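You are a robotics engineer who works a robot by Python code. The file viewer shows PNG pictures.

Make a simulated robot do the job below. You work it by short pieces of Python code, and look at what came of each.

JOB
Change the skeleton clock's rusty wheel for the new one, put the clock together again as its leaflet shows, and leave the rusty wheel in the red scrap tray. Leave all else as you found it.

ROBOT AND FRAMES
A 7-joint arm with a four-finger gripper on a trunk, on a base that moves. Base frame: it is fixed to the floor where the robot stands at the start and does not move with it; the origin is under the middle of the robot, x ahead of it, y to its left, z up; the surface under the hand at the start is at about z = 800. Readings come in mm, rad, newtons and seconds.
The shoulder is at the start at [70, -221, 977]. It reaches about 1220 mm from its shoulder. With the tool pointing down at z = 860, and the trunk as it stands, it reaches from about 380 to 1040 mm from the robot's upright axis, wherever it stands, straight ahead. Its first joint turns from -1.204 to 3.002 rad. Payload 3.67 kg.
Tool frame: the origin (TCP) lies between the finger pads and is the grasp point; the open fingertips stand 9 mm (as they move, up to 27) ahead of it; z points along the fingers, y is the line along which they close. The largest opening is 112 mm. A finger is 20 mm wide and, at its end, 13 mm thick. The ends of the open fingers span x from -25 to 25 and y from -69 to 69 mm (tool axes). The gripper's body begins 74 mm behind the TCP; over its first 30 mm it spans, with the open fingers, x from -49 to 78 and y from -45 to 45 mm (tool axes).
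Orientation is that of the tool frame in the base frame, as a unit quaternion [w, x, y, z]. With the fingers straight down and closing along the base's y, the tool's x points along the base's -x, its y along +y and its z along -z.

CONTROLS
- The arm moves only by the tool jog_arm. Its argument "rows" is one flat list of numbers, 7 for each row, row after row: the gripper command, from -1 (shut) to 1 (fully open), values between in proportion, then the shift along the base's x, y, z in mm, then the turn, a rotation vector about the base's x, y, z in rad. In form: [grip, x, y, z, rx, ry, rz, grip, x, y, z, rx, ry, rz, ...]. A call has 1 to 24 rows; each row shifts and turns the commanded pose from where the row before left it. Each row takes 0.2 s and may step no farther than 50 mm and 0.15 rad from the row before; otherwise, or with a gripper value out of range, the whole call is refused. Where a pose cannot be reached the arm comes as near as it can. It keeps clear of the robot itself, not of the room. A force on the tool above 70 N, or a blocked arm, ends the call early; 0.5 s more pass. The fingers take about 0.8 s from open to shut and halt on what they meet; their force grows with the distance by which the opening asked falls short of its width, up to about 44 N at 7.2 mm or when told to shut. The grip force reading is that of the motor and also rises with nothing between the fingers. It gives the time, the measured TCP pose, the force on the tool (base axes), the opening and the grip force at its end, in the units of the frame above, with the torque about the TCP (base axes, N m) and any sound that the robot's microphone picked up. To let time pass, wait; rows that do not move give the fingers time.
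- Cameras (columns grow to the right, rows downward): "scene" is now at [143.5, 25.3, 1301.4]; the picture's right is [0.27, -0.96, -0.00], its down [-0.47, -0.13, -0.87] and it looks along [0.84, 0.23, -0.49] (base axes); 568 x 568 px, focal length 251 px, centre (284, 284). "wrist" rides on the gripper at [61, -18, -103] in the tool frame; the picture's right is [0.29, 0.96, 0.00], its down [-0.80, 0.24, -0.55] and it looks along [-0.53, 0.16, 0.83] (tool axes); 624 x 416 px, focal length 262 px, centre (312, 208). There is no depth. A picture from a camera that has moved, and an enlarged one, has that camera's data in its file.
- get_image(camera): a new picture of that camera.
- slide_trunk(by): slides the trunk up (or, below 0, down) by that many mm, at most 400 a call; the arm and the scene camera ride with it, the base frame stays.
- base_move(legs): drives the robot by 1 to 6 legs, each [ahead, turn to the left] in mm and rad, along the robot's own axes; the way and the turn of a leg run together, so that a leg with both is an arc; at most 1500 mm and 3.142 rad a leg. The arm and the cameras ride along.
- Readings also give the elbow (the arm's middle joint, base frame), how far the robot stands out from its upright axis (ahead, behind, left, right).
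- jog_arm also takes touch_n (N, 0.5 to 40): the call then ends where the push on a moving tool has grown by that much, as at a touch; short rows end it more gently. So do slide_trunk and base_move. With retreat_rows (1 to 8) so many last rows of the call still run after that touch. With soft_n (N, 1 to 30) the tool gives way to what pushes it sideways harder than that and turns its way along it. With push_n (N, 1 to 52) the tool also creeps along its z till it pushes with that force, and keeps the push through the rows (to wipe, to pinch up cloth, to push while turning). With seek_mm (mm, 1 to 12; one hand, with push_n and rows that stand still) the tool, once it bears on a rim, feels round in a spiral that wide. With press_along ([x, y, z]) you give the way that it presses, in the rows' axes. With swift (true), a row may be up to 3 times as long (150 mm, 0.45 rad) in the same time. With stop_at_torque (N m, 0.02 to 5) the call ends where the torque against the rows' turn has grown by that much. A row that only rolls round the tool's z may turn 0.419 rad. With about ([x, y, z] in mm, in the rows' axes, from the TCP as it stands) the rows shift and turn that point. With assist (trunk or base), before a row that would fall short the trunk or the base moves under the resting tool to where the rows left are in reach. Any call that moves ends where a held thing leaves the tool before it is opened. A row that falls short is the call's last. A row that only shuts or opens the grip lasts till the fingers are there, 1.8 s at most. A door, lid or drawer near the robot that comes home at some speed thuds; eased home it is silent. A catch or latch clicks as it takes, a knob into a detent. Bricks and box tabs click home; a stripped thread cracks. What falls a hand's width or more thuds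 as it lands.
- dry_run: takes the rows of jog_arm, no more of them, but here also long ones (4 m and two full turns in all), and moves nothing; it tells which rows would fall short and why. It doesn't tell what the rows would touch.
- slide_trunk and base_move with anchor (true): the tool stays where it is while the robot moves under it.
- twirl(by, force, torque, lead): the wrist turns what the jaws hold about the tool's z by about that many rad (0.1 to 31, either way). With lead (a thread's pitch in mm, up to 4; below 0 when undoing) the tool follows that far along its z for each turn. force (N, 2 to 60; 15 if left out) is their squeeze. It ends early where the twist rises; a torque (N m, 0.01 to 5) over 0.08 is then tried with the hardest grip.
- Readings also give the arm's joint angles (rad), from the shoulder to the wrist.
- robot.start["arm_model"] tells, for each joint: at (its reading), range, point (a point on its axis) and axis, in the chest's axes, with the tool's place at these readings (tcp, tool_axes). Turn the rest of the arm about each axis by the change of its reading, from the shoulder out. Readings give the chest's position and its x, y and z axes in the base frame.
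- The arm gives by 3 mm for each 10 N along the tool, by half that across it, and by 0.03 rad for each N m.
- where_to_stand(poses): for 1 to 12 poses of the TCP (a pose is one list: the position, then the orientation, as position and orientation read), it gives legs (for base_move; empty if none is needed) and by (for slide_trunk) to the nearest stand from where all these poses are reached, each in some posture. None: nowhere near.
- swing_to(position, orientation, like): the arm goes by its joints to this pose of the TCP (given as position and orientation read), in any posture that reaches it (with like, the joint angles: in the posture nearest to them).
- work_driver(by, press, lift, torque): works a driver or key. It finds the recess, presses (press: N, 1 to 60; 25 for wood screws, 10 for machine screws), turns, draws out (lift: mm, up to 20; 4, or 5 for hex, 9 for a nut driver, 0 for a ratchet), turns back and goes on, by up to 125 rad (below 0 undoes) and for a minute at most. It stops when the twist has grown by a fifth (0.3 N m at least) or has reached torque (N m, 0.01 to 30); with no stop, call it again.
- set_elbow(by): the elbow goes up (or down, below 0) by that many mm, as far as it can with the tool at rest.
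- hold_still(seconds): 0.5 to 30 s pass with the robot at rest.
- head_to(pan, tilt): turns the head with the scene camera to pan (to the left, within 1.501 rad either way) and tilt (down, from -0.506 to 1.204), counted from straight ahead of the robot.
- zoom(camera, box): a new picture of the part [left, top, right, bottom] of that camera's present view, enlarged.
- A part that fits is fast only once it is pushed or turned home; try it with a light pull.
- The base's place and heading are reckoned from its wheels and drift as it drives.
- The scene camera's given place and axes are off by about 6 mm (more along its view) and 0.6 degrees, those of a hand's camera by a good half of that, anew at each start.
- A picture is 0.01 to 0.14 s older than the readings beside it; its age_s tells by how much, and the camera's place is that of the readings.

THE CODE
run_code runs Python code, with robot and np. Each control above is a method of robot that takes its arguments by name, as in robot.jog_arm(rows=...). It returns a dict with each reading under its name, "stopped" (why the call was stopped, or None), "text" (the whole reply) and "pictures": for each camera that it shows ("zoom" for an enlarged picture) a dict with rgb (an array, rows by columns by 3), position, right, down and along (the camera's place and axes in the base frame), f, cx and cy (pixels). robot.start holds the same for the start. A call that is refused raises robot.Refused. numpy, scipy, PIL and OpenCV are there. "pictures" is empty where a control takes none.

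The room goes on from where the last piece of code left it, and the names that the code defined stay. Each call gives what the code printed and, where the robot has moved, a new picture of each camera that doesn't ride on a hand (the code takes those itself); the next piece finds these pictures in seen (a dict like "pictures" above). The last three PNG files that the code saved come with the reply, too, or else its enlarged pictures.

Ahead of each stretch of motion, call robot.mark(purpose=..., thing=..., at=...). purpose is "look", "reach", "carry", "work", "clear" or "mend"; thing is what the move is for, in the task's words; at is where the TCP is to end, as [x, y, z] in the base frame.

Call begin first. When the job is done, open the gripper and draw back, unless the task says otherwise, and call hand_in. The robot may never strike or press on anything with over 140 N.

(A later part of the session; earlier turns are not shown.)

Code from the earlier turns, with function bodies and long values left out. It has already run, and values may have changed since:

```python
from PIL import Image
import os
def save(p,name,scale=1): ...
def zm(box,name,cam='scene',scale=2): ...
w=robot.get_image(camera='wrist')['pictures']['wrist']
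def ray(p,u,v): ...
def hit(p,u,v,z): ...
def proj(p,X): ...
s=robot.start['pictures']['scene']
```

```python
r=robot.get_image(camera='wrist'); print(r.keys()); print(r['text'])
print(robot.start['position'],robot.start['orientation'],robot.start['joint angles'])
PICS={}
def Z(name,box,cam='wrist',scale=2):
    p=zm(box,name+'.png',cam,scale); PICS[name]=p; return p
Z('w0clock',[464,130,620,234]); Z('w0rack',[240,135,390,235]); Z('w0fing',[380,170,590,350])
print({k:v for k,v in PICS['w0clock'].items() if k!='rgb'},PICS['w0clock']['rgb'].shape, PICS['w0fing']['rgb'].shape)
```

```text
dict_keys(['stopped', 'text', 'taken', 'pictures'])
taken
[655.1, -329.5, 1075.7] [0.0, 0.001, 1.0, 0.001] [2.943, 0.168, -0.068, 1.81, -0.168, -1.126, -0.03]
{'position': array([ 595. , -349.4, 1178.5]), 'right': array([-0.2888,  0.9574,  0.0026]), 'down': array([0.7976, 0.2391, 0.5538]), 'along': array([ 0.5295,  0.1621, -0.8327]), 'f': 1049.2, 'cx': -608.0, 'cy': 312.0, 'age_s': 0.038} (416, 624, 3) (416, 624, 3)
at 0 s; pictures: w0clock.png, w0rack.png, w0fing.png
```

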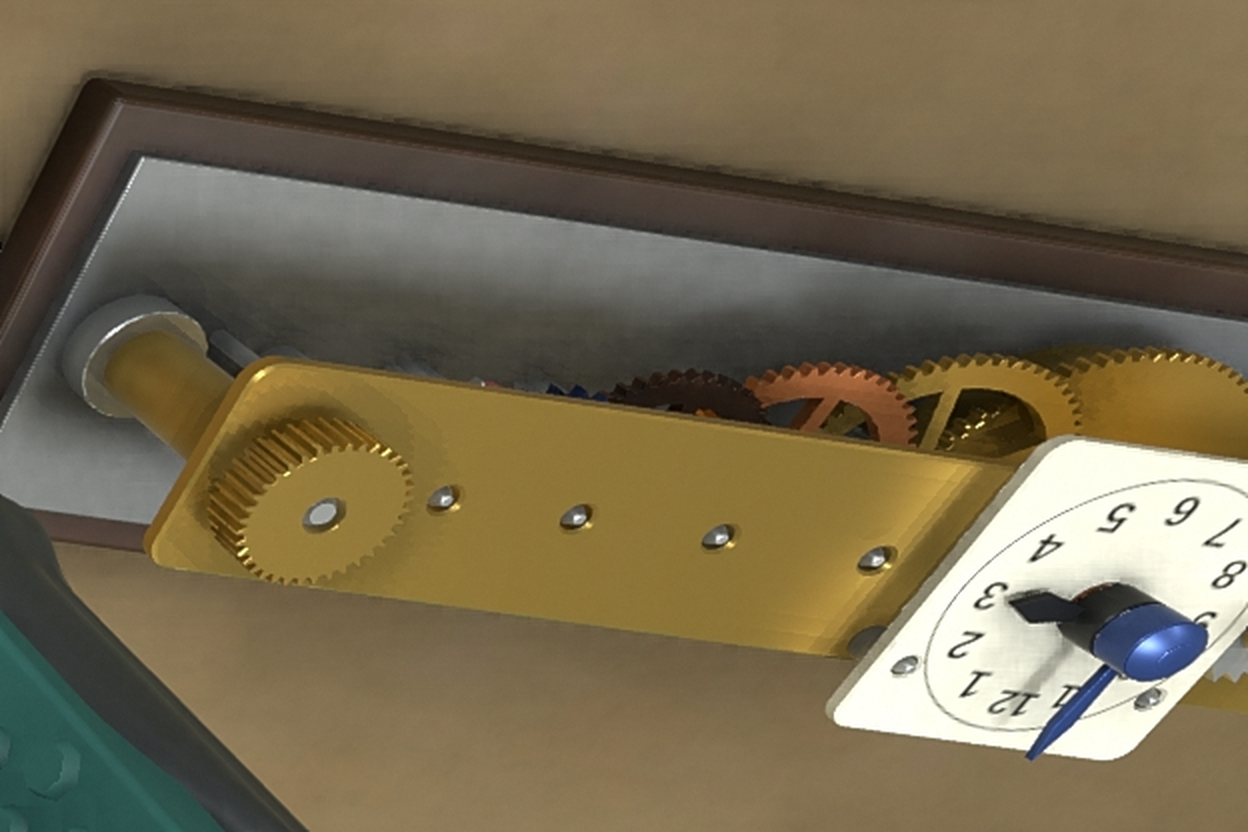

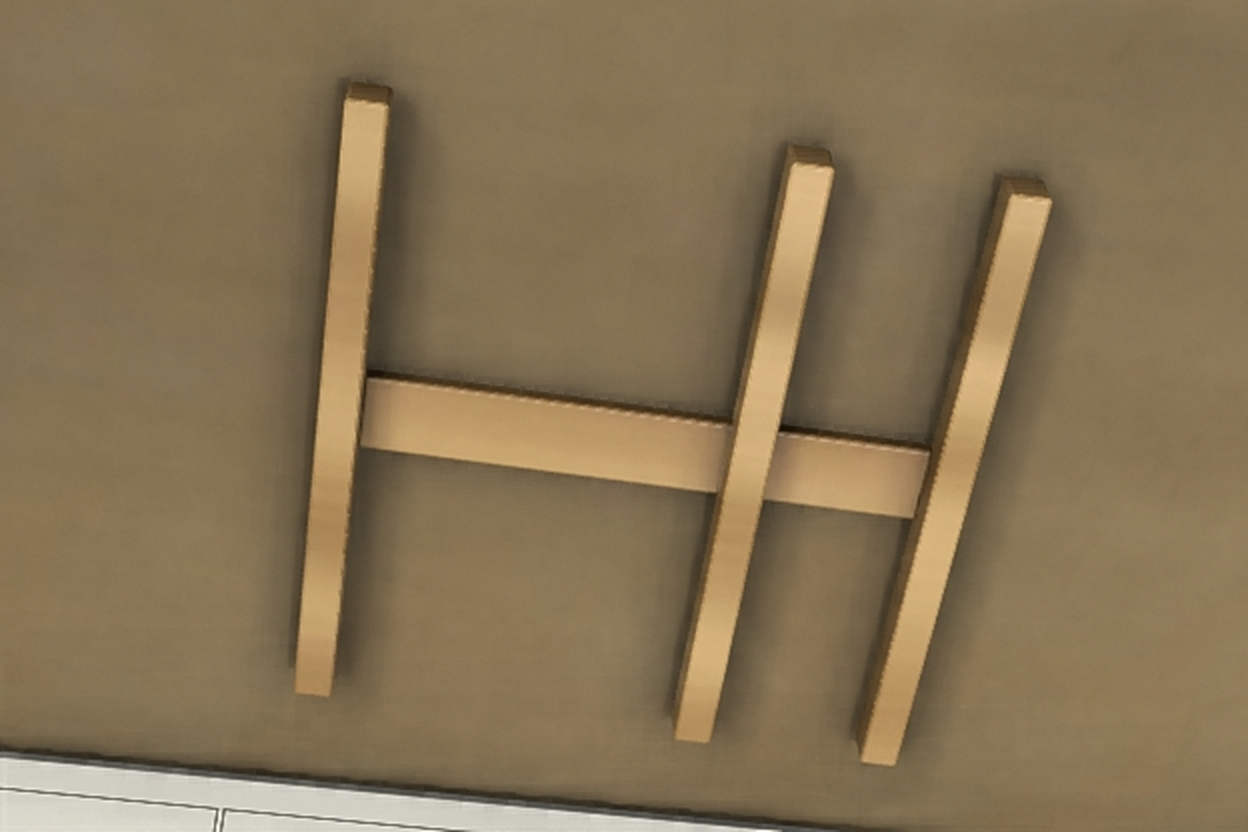

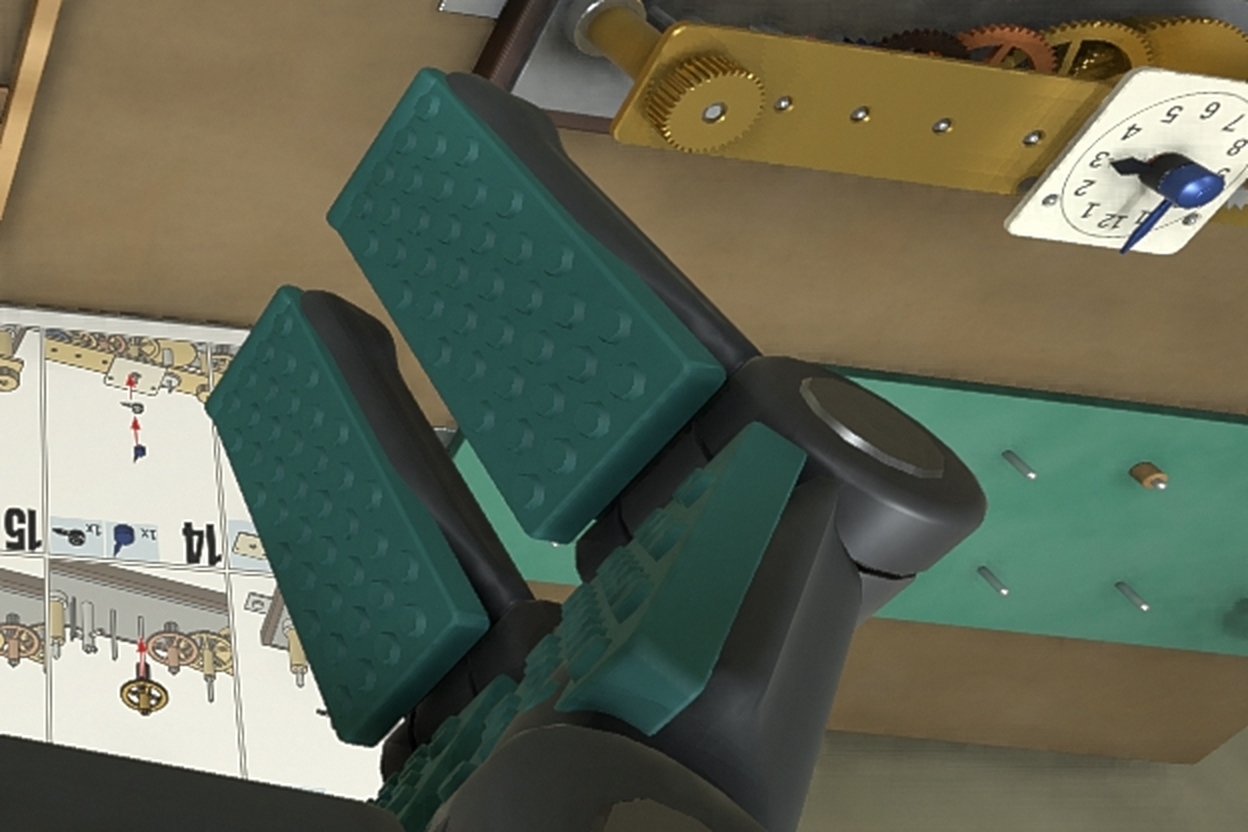

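```python
from scipy.spatial.transform import Rotation as Rot
from scipy.optimize import least_squares
np.set_printoptions(suppress=True,precision=2,linewidth=160)
def q2R(q): return Rot.from_quat([q[1],q[2],q[3],q[0]]).as_matrix()
def R2q(R):
    q=Rot.from_matrix(R).as_quat(); return np.array([q[3],q[0],q[1],q[2]])
def camR(p): return np.stack([p['right'],p['down'],p['along']],1)
R0=q2R(robot.start['orientation']); P0=np.array(robot.start['position'])
print(R0.T@(w['position']-P0)); print((R0.T@camR(w)).round(4))
def S(u,sc=2): return (u+0.5)/sc-0.5   # saved px -> picture px
p=PICS['w0fing']
def tool_hit(p,u,v,R,P,axis,val):
    o,d=ray(p,u/2,v/2); o=R.T@(o-P); d=R.T@d; return o+d*(val-o[axis])/d[axis]
for uv in [(424,70),(328,218),(532,538),(700,372),(282,288),(206,408),(338,740),(470,620)]:
    print(uv,tool_hit(p,*uv,R0,P0,1,56))
def tri(obs):
    A=np.zeros((3,3)); b=np.zeros(3); rs=[]
    for p,u,v in obs:
        o,d=ray(p,u/2,v/2); M=np.eye(3)-np.outer(d,d); A+=M; b+=M@o; rs.append((o,M))
    X=np.linalg.solve(A,b); return X,[round(float(np.linalg.norm(M@(X-o))),2) for o,M in rs]
c1=Z('s0c1',[270,308,335,373],'scene'); c2=Z('s0c2',[318,308,383,373],'scene'); c3=Z('s0c3',[405,310,495,375],'scene')
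m1=Z('s0m1',[205,270,280,330],'scene'); m2=Z('s0m2',[275,275,355,335],'scene')
wc=PICS['w0clock']; wr=PICS['w0rack']
for n,o in dict(nutR=[(c2,884,403),(wc,323,514)],h7=[(c2,664,452),(wc,443,498)],h6=[(c2,501,438),(wc,576,517)],h5=[(c2,323,424),(wc,718,537)],h4=[(c2,129,408),(wc,875,559)],
   dialR=[(c1,906,300),(wc,905,665)],dialL=[(c1,605,276),(wc,1149,699)],blue=[(c1,757,282),(wc,1166,651)],
   r1=[(c3,335,732),(wr,1028,198)],r2=[(c3,535,750),(wr,811,166)],r3=[(c3,944,784),(wr,367,102)],r1b=[(c3,138,353),(wr,878,764)],r2b=[(c3,310,366),(wr,692,741)],r3b=[(c3,655,392),(wr,313,694)]).items():
    print(n,*tri(o))
for f in os.listdir('.'):
    if f.endswith('.png'): os.remove(f)
```

```text
[  60.06  -19.81 -102.84]
[[ 0.29 -0.8  -0.53]
 [ 0.96  0.24  0.16]
 [-0.   -0.55  0.83]]
(424, 70) [21.02 56.    5.99]
(328, 218) [ 1.76 56.    5.85]
(532, 538) [  2.85  56.   -38.99]
(700, 372) [ 21.94  56.   -39.68]
(282, 288) [-8.56 56.    5.86]
(206, 408) [-27.89  56.     5.41]
(338, 740) [-26.66  56.   -38.66]
(470, 620) [ -6.46  56.   -39.98]
nutR [691.78 -50.62 876.9 ] [0.02, 0.02]
h7 [687.03 -20.73 864.66] [0.02, 0.02]
h6 [683.19   3.2  865.36] [0.17, 0.17]
h5 [679.16  29.45 865.68] [0.35, 0.35]
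h4 [674.53  58.28 866.37] [0.56, 0.56]
dialR [688.24  70.28 874.47] [0.93, 0.93]
dialL [681.04 116.21 875.43] [1.29, 1.29]
blue [669.12  91.02 888.18] [0.93, 0.93]
r1 [ 725.52 -225.96  803.18] [1.25, 1.25]
r2 [ 731.49 -266.03  802.69] [1.48, 1.48]
r3 [ 743.18 -346.11  802.82] [1.9, 1.9]
r1b [ 854.56 -207.07  803.63] [0.46, 0.46]
r2b [ 860.68 -247.38  803.2 ] [0.28, 0.28]
r3b [ 873.78 -327.76  801.47] [0.33, 0.33]
at 0 s; pictures: 020_zoom.png, 021_zoom.png, 022_zoom.png
```

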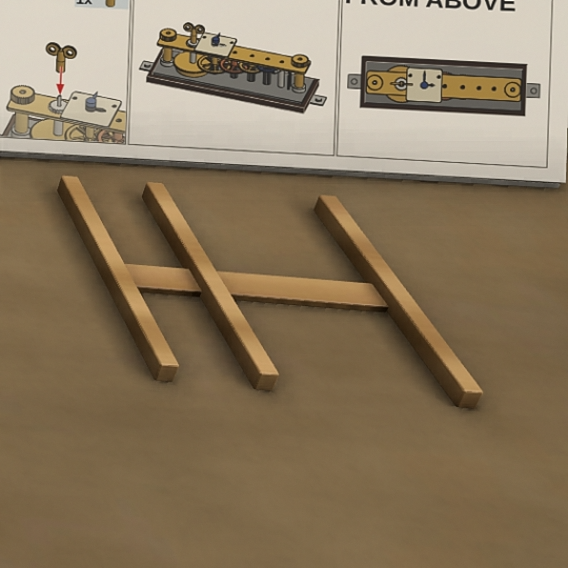

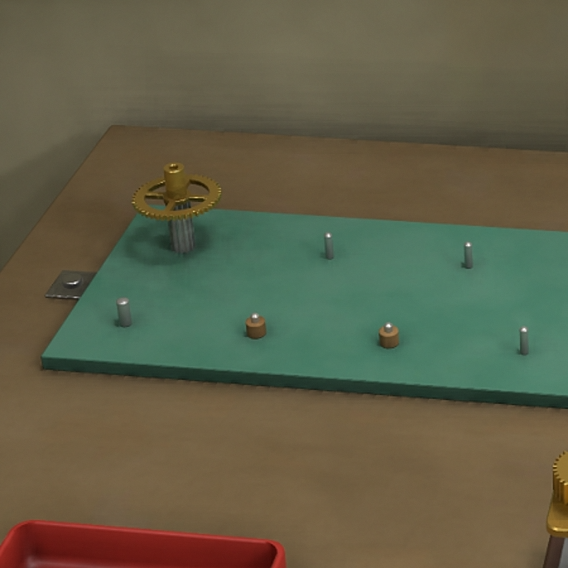

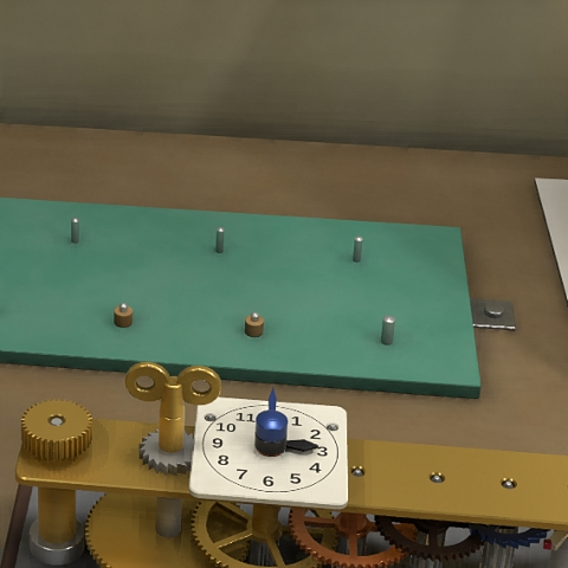

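```python
def save(p,name,scale=1):
    im=Image.fromarray(np.asarray(p['rgb']).astype(np.uint8))
    if scale!=1: im=im.resize((int(im.width*scale),int(im.height*scale)),Image.LANCZOS)
    im.save(name)
# leaflet: left edge lies in a vertical plane along table x
th=np.radians(8.4); ev=np.array([np.cos(th),np.sin(th),0]); eu=np.array([np.sin(th),-np.cos(th),0])
bl=hit(s,359,319,795); br=hit(s,494,327,795); print(bl,br)
for b,uv in ((bl,(362,228)),(br,(497.5,231.5))):
    o,d=ray(s,*uv); t=((b-o)@eu)/(d@eu); print('top',o+t*d)
def Rz(a): return Rot.from_rotvec([0,0,a]).as_matrix()
RD=np.diag([-1.,1,-1])
def Ryaw(deg): return Rz(np.radians(deg))@RD
a=0.4; L=60; B=np.array([L*np.sin(a)/a,L*(1-np.cos(a))/a,0])
for n,P in dict(key=(664,130,915),nutR=(692,-50,890),new=(870,440,870),pegR=(840,55,830),pegL=(785,435,830),rack=(770,-270,825),tray=(603,342,840)).items():
    for yaw in (8,98,-82,188):
        Pl=Rz(-a)@(np.array(P)-B); yl=np.radians(yaw)-a
        rows=[1,*(Pl-P0)/2,0,0,yl/2]*2
        r=robot.dry_run(rows=[float(x) for x in rows]); print(n,yaw,r['text'][:150].replace('\n',' | '))
print(r)
```

```text
[852.87 -35.79 795.  ] [ 923.45 -447.68  795.  ]
top [1041.48   -7.94 1044.83]
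top [1079.85 -424.59 1055.4 ]
key 8 every row is in reach
key 98 every row is in reach
key -82 every row is in reach
key 188 every row is in reach
nutR 8 every row is in reach
nutR 98 every row is in reach
nutR -82 every row is in reach
nutR 188 every row is in reach
new 8 every row is in reach
new 98 every row is in reach
new -82 every row is in reach
new 188 every row is in reach
pegR 8 every row is in reach
pegR 98 every row is in reach
pegR -82 every row is in reach
pegR 188 every row is in reach
pegL 8 every row is in reach
pegL 98 every row is in reach
pegL -82 every row is in reach
pegL 188 every row is in reach
rack 8 every row is in reach
rack 98 every row is in reach
rack -82 every row is in reach
rack 188 every row is in reach
tray 8 every row is in reach
tray 98 every row is in reach
tray -82 every row is in reach
tray 188 every row is in reach
{'stopped': None, 'text': 'every row is in reach', 'every row is in reach': '', 'pictures': {}}
at 0 s; pictures: scene
```

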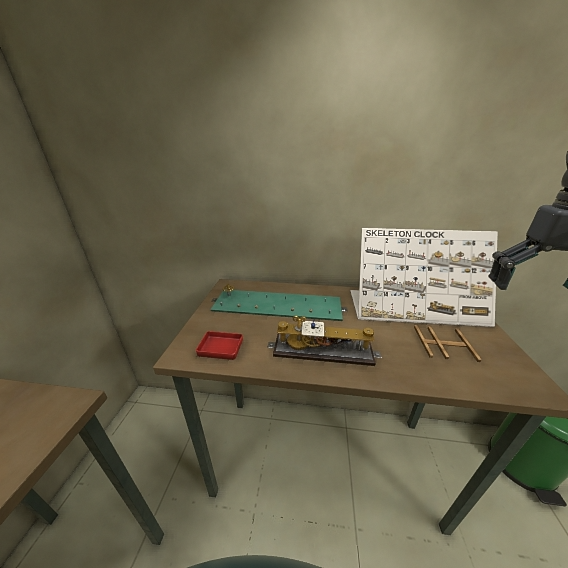

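```python
LAST={}
def rd(r,show=True):
    global LAST
    LAST=r
    if show: print('t',r.get('time_s'),'pos',r['position'],'q',r['orientation'],'F',r['wrist_force'],'M',r['moment'],'w',r['grip_width'],'gf',r['grip_force'],'stop',r['stopped'], {k:v for k,v in r.items() if k not in ('stopped','text','time_s','position','orientation','wrist_force','moment','grip_width','grip_force','joint angles','elbow','trunk travel left (down, up)','robot x, y, heading','stands out','chest position','chest axes','head pan, tilt','pictures')})
    return r
robot.mark(purpose='reach',thing='skeleton clock',at=[790,-36,1076])
r=rd(robot.base_move(legs=[[60,0.4]])); print(r['text'])
r=rd(robot.head_to(pan=-0.38,tilt=0.72)); print(r['text'])
w1=robot.get_image(camera='wrist')['pictures']['wrist']; save(w1,'w1.png',2); PICS['w1']=w1
s1=robot.get_image(camera='scene')['pictures']['scene']; save(s1,'s1.png',2); PICS['s1']=s1
```

```text
t 1.8 pos [793.5, -26.3, 1075.5] q [0.0, -0.205, 0.979, 0.0] F [-0.1, -0.6, -0.6] M [0.0, 0.02, 0.0] w 112.0 gf 0.0 stop None {}
time_s: 1.8
position: [793.5, -26.3, 1075.5]
orientation: [0.0, -0.205, 0.979, 0.0]
wrist_force: [-0.1, -0.6, -0.6]
moment: [0.0, 0.02, 0.0]
grip_width: 112.0
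grip_force: 0.0
joint angles: [2.944, 0.168, -0.07, 1.81, -0.166, -1.126, -0.03]
elbow: [375.0, -190.1, 1473.1]
trunk travel left (down, up): [-425.0, 415.0]
robot x, y, heading: [63.1, 14.0, 0.416]
stands out: [706.0, 280.0, 300.0, 409.0]
chest position: [60.7, 12.0, 976.4]
chest axes: [[0.9157, 0.4018, -0.0004], [-0.4018, 0.9157, 0.0003], [0.0005, -0.0002, 1.0]]
head pan, tilt: [0.269, 0.51]
t 3.2 pos [792.4, -27.1, 1077.0] q [0.0, -0.205, 0.979, 0.0] F [0.0, -0.1, 1.0] M [0.0, 0.02, -0.04] w 112.0 gf 0.0 stop None {}
time_s: 3.2
position: [792.4, -27.1, 1077.0]
orientation: [0.0, -0.205, 0.979, 0.0]
wrist_force: [0.0, -0.1, 1.0]
moment: [0.0, 0.02, -0.04]
grip_width: 112.0
grip_force: 0.0
joint angles: [2.944, 0.168, -0.068, 1.81, -0.166, -1.126, -0.03]
elbow: [372.9, -189.5, 1472.5]
trunk travel left (down, up): [-425.0, 415.0]
robot x, y, heading: [62.8, 13.9, 0.414]
stands out: [706.0, 280.0, 300.0, 409.0]
chest position: [60.2, 11.8, 976.4]
chest axes: [[0.9161, 0.401, -0.0001], [-0.401, 0.9161, 0.0004], [0.0003, -0.0003, 1.0]]
head pan, tilt: [-0.379, 0.721]
at 3 s; pictures: scene, w1.png, s1.png
```

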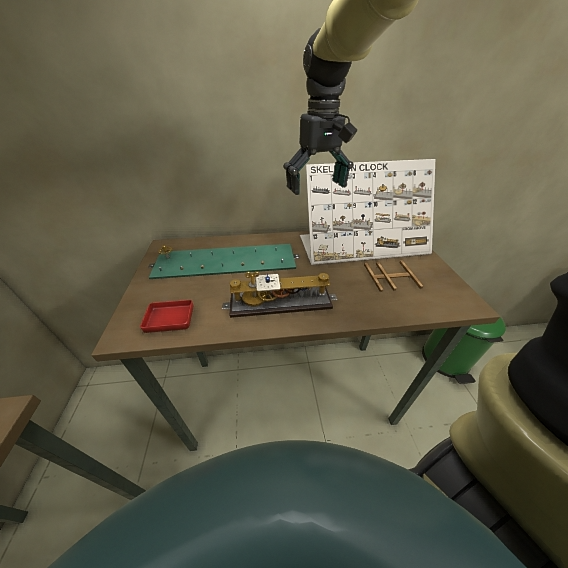

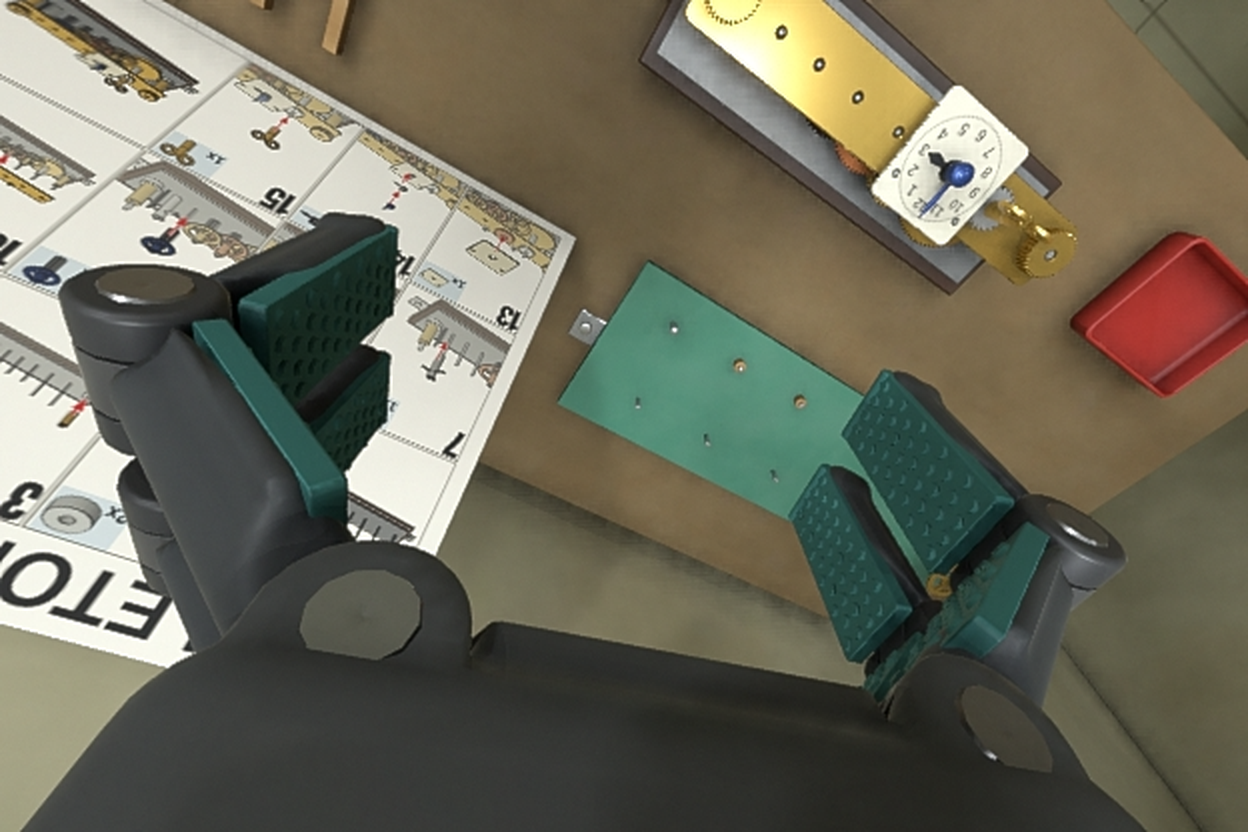

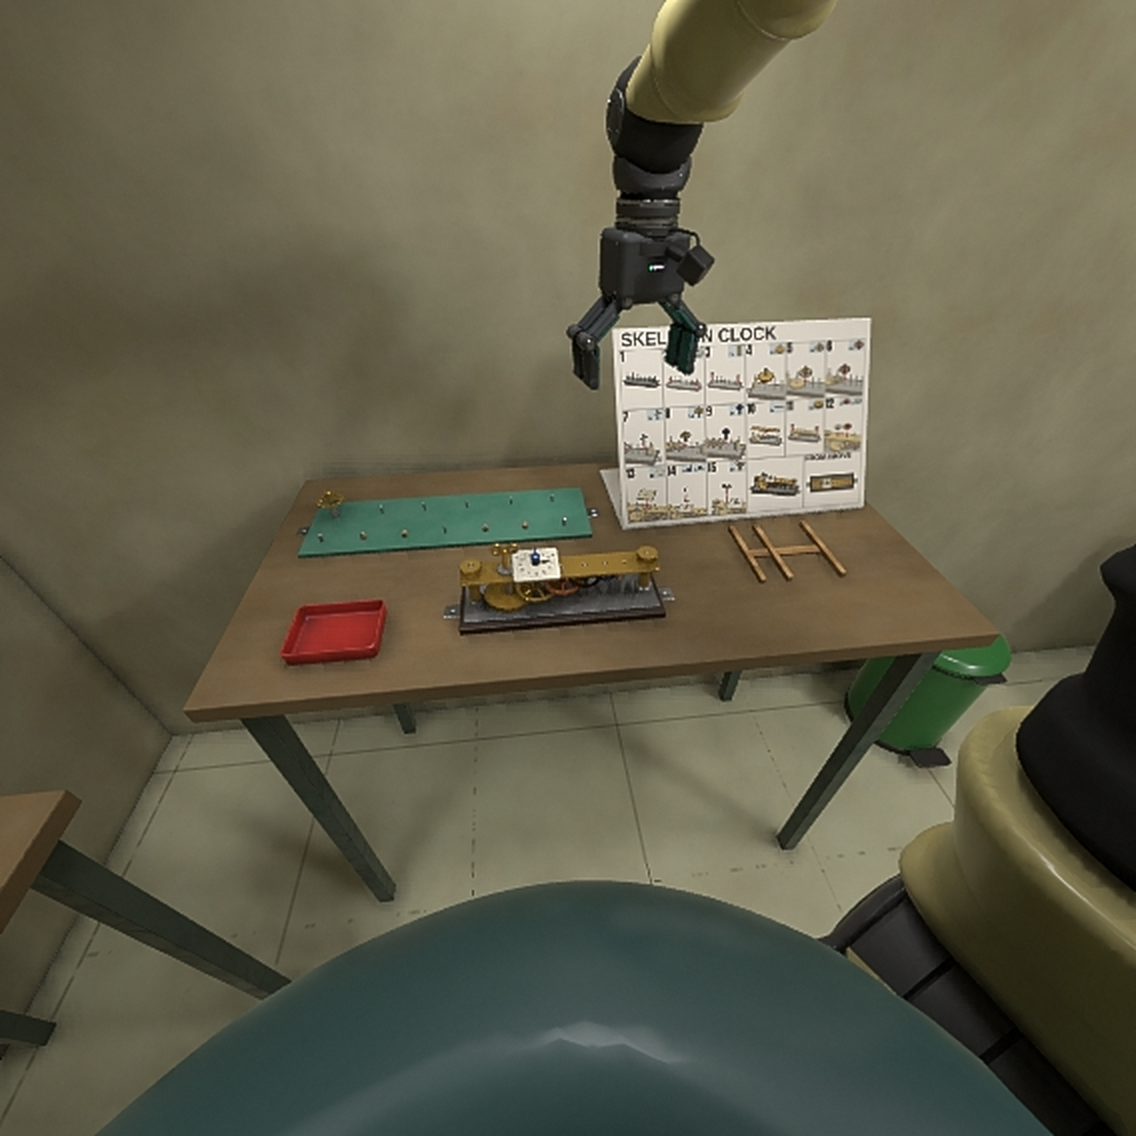

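```python
import time
t0=time.time()
Z('w1a',[420,30,570,130]); Z('w1b',[320,0,470,100]); Z('w1c',[275,125,455,245]); print(time.time()-t0)
```

```text
2.973604679107666
at 3 s; pictures: w1a.png, w1b.png, w1c.png
```

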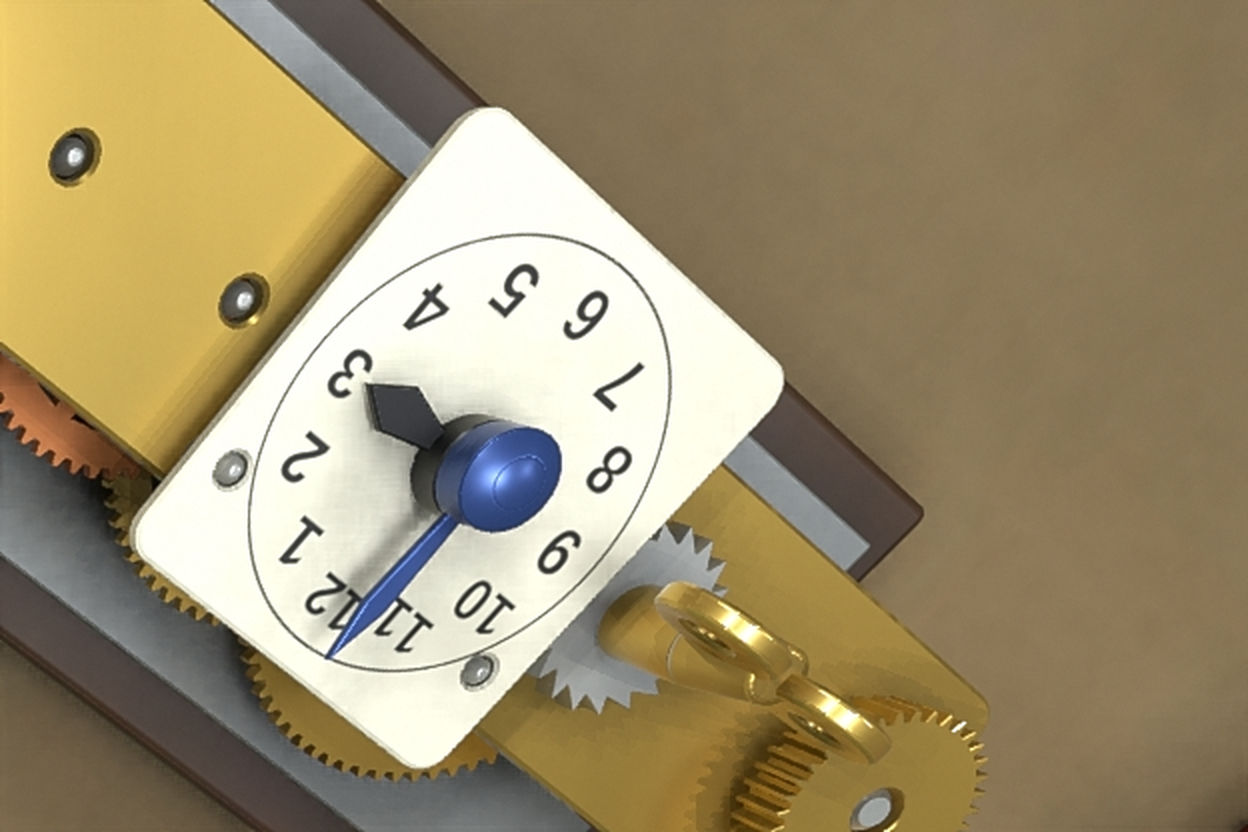

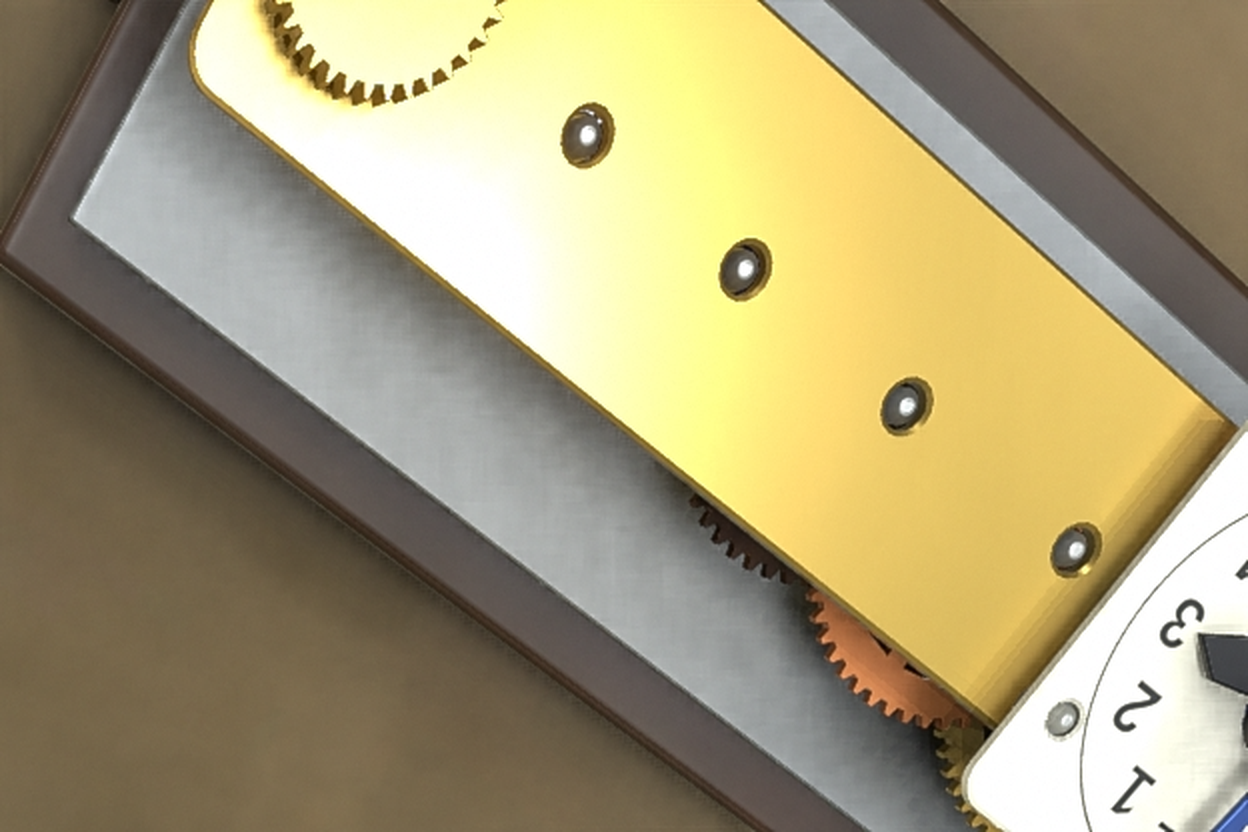

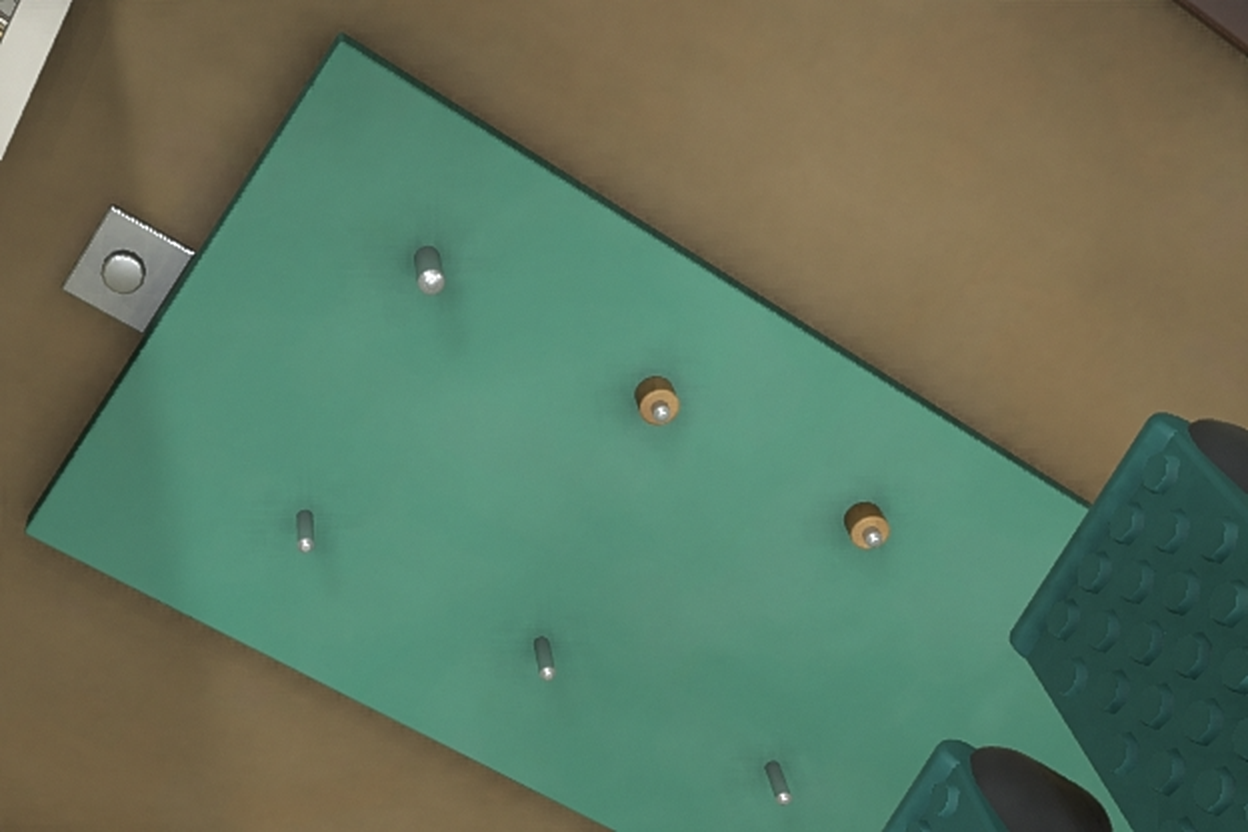

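```python
Z('s1a',[222,260,286,324],'scene'); Z('s1b',[274,260,338,324],'scene'); Z('s1c',[215,220,305,290],'scene')
```

```text
at 3 s; pictures: s1a.png, s1b.png, s1c.png
```

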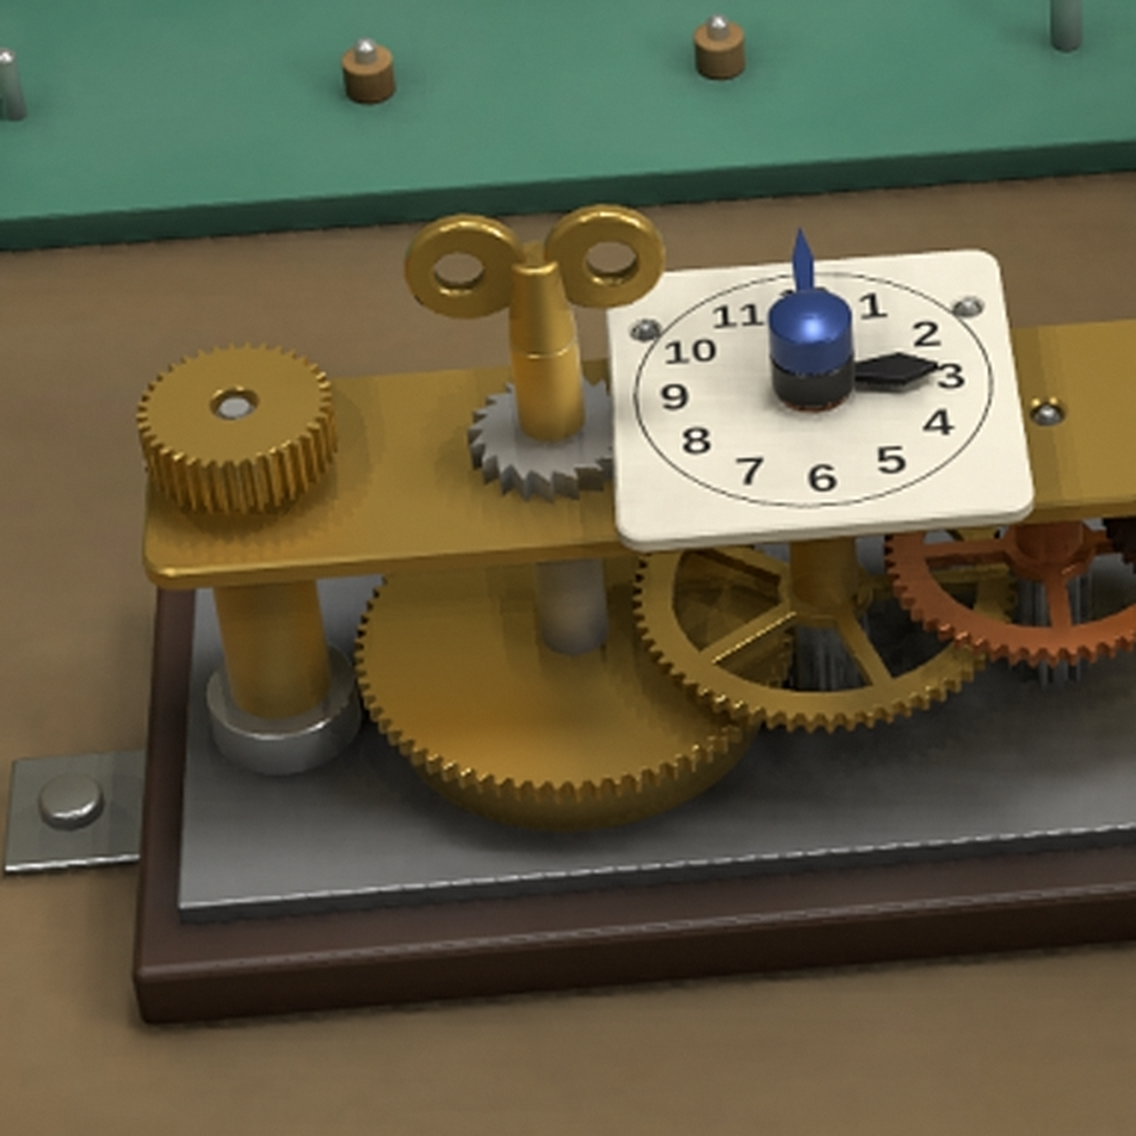

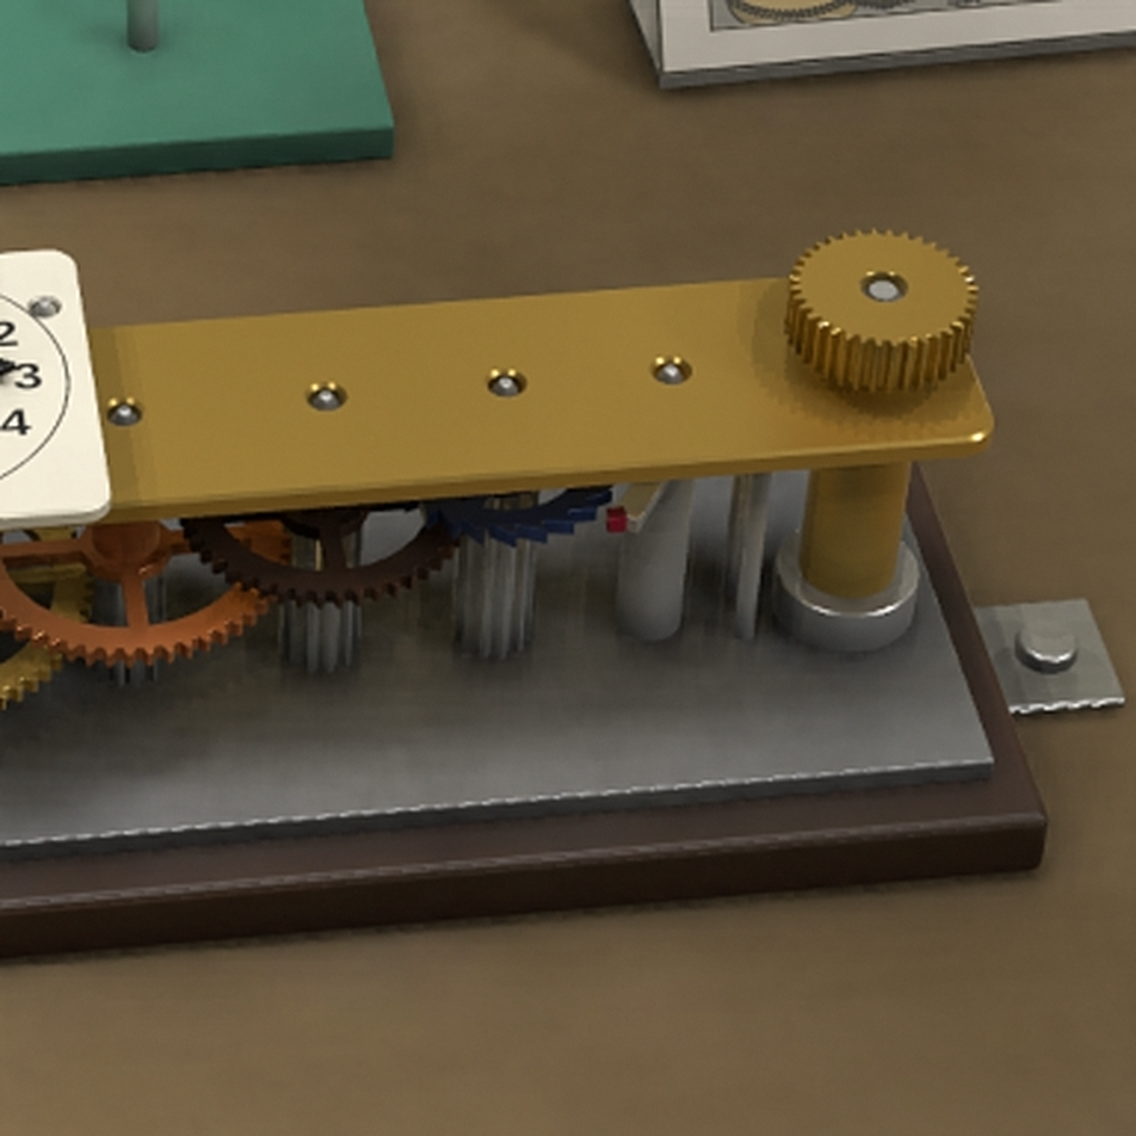

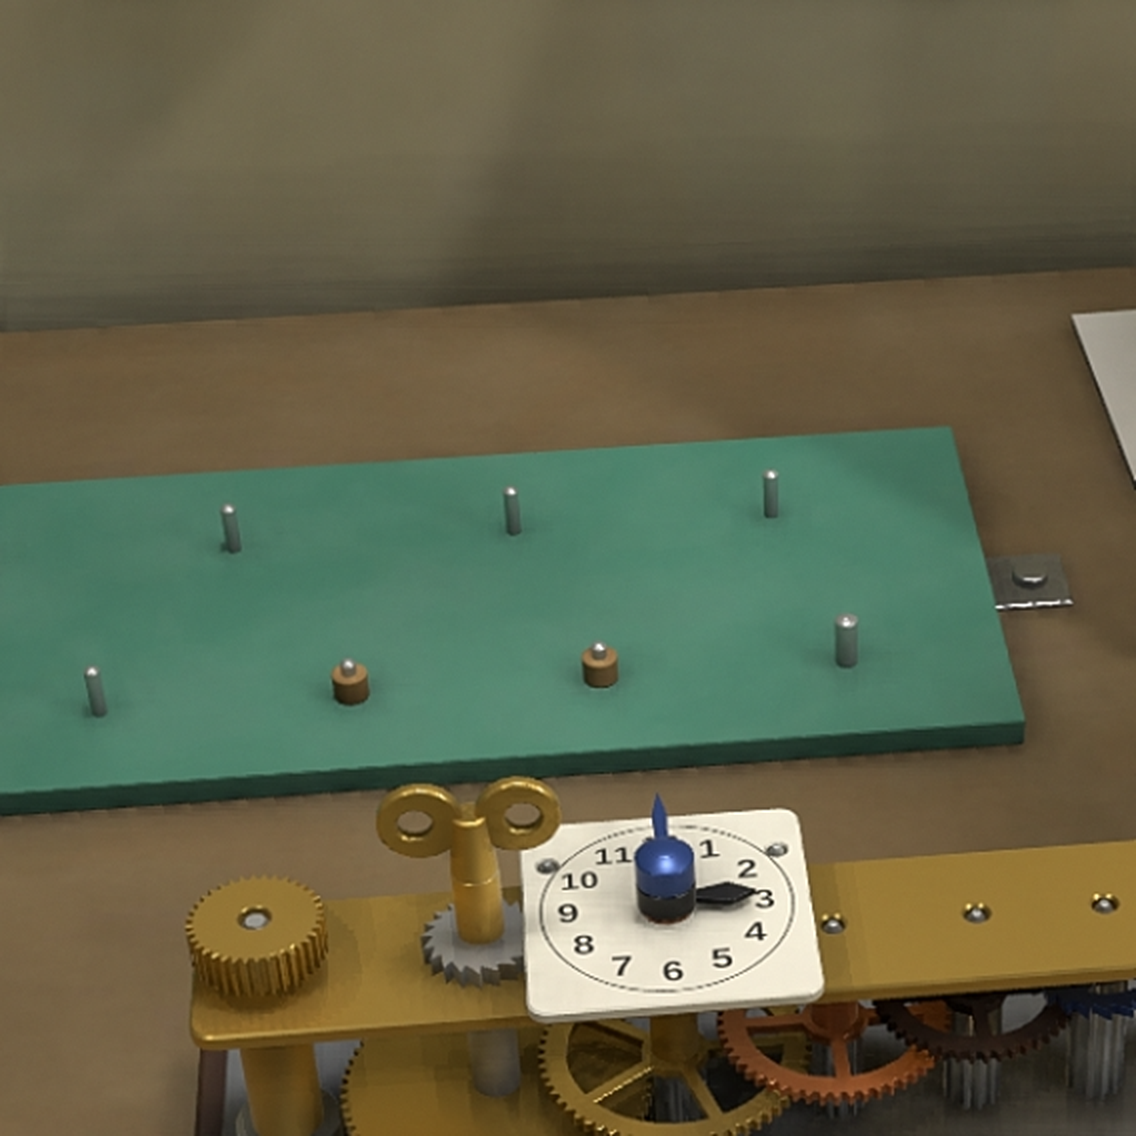

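```python
Z('w1fL',[90,95,240,245]); Z('s1d',[142,230,222,290],'scene'); Z('s1e',[355,240,435,300],'scene')
Z('s1f',[365,190,440,255],'scene'); Z('s1g',[275,105,365,200],'scene'); Z('s1h',[132,285,202,345],'scene')
for n in ['s1f','s1h','s1e']: os.remove(n+'.png')
```

```text
at 3 s; pictures: w1fL.png, s1d.png, s1g.png
```

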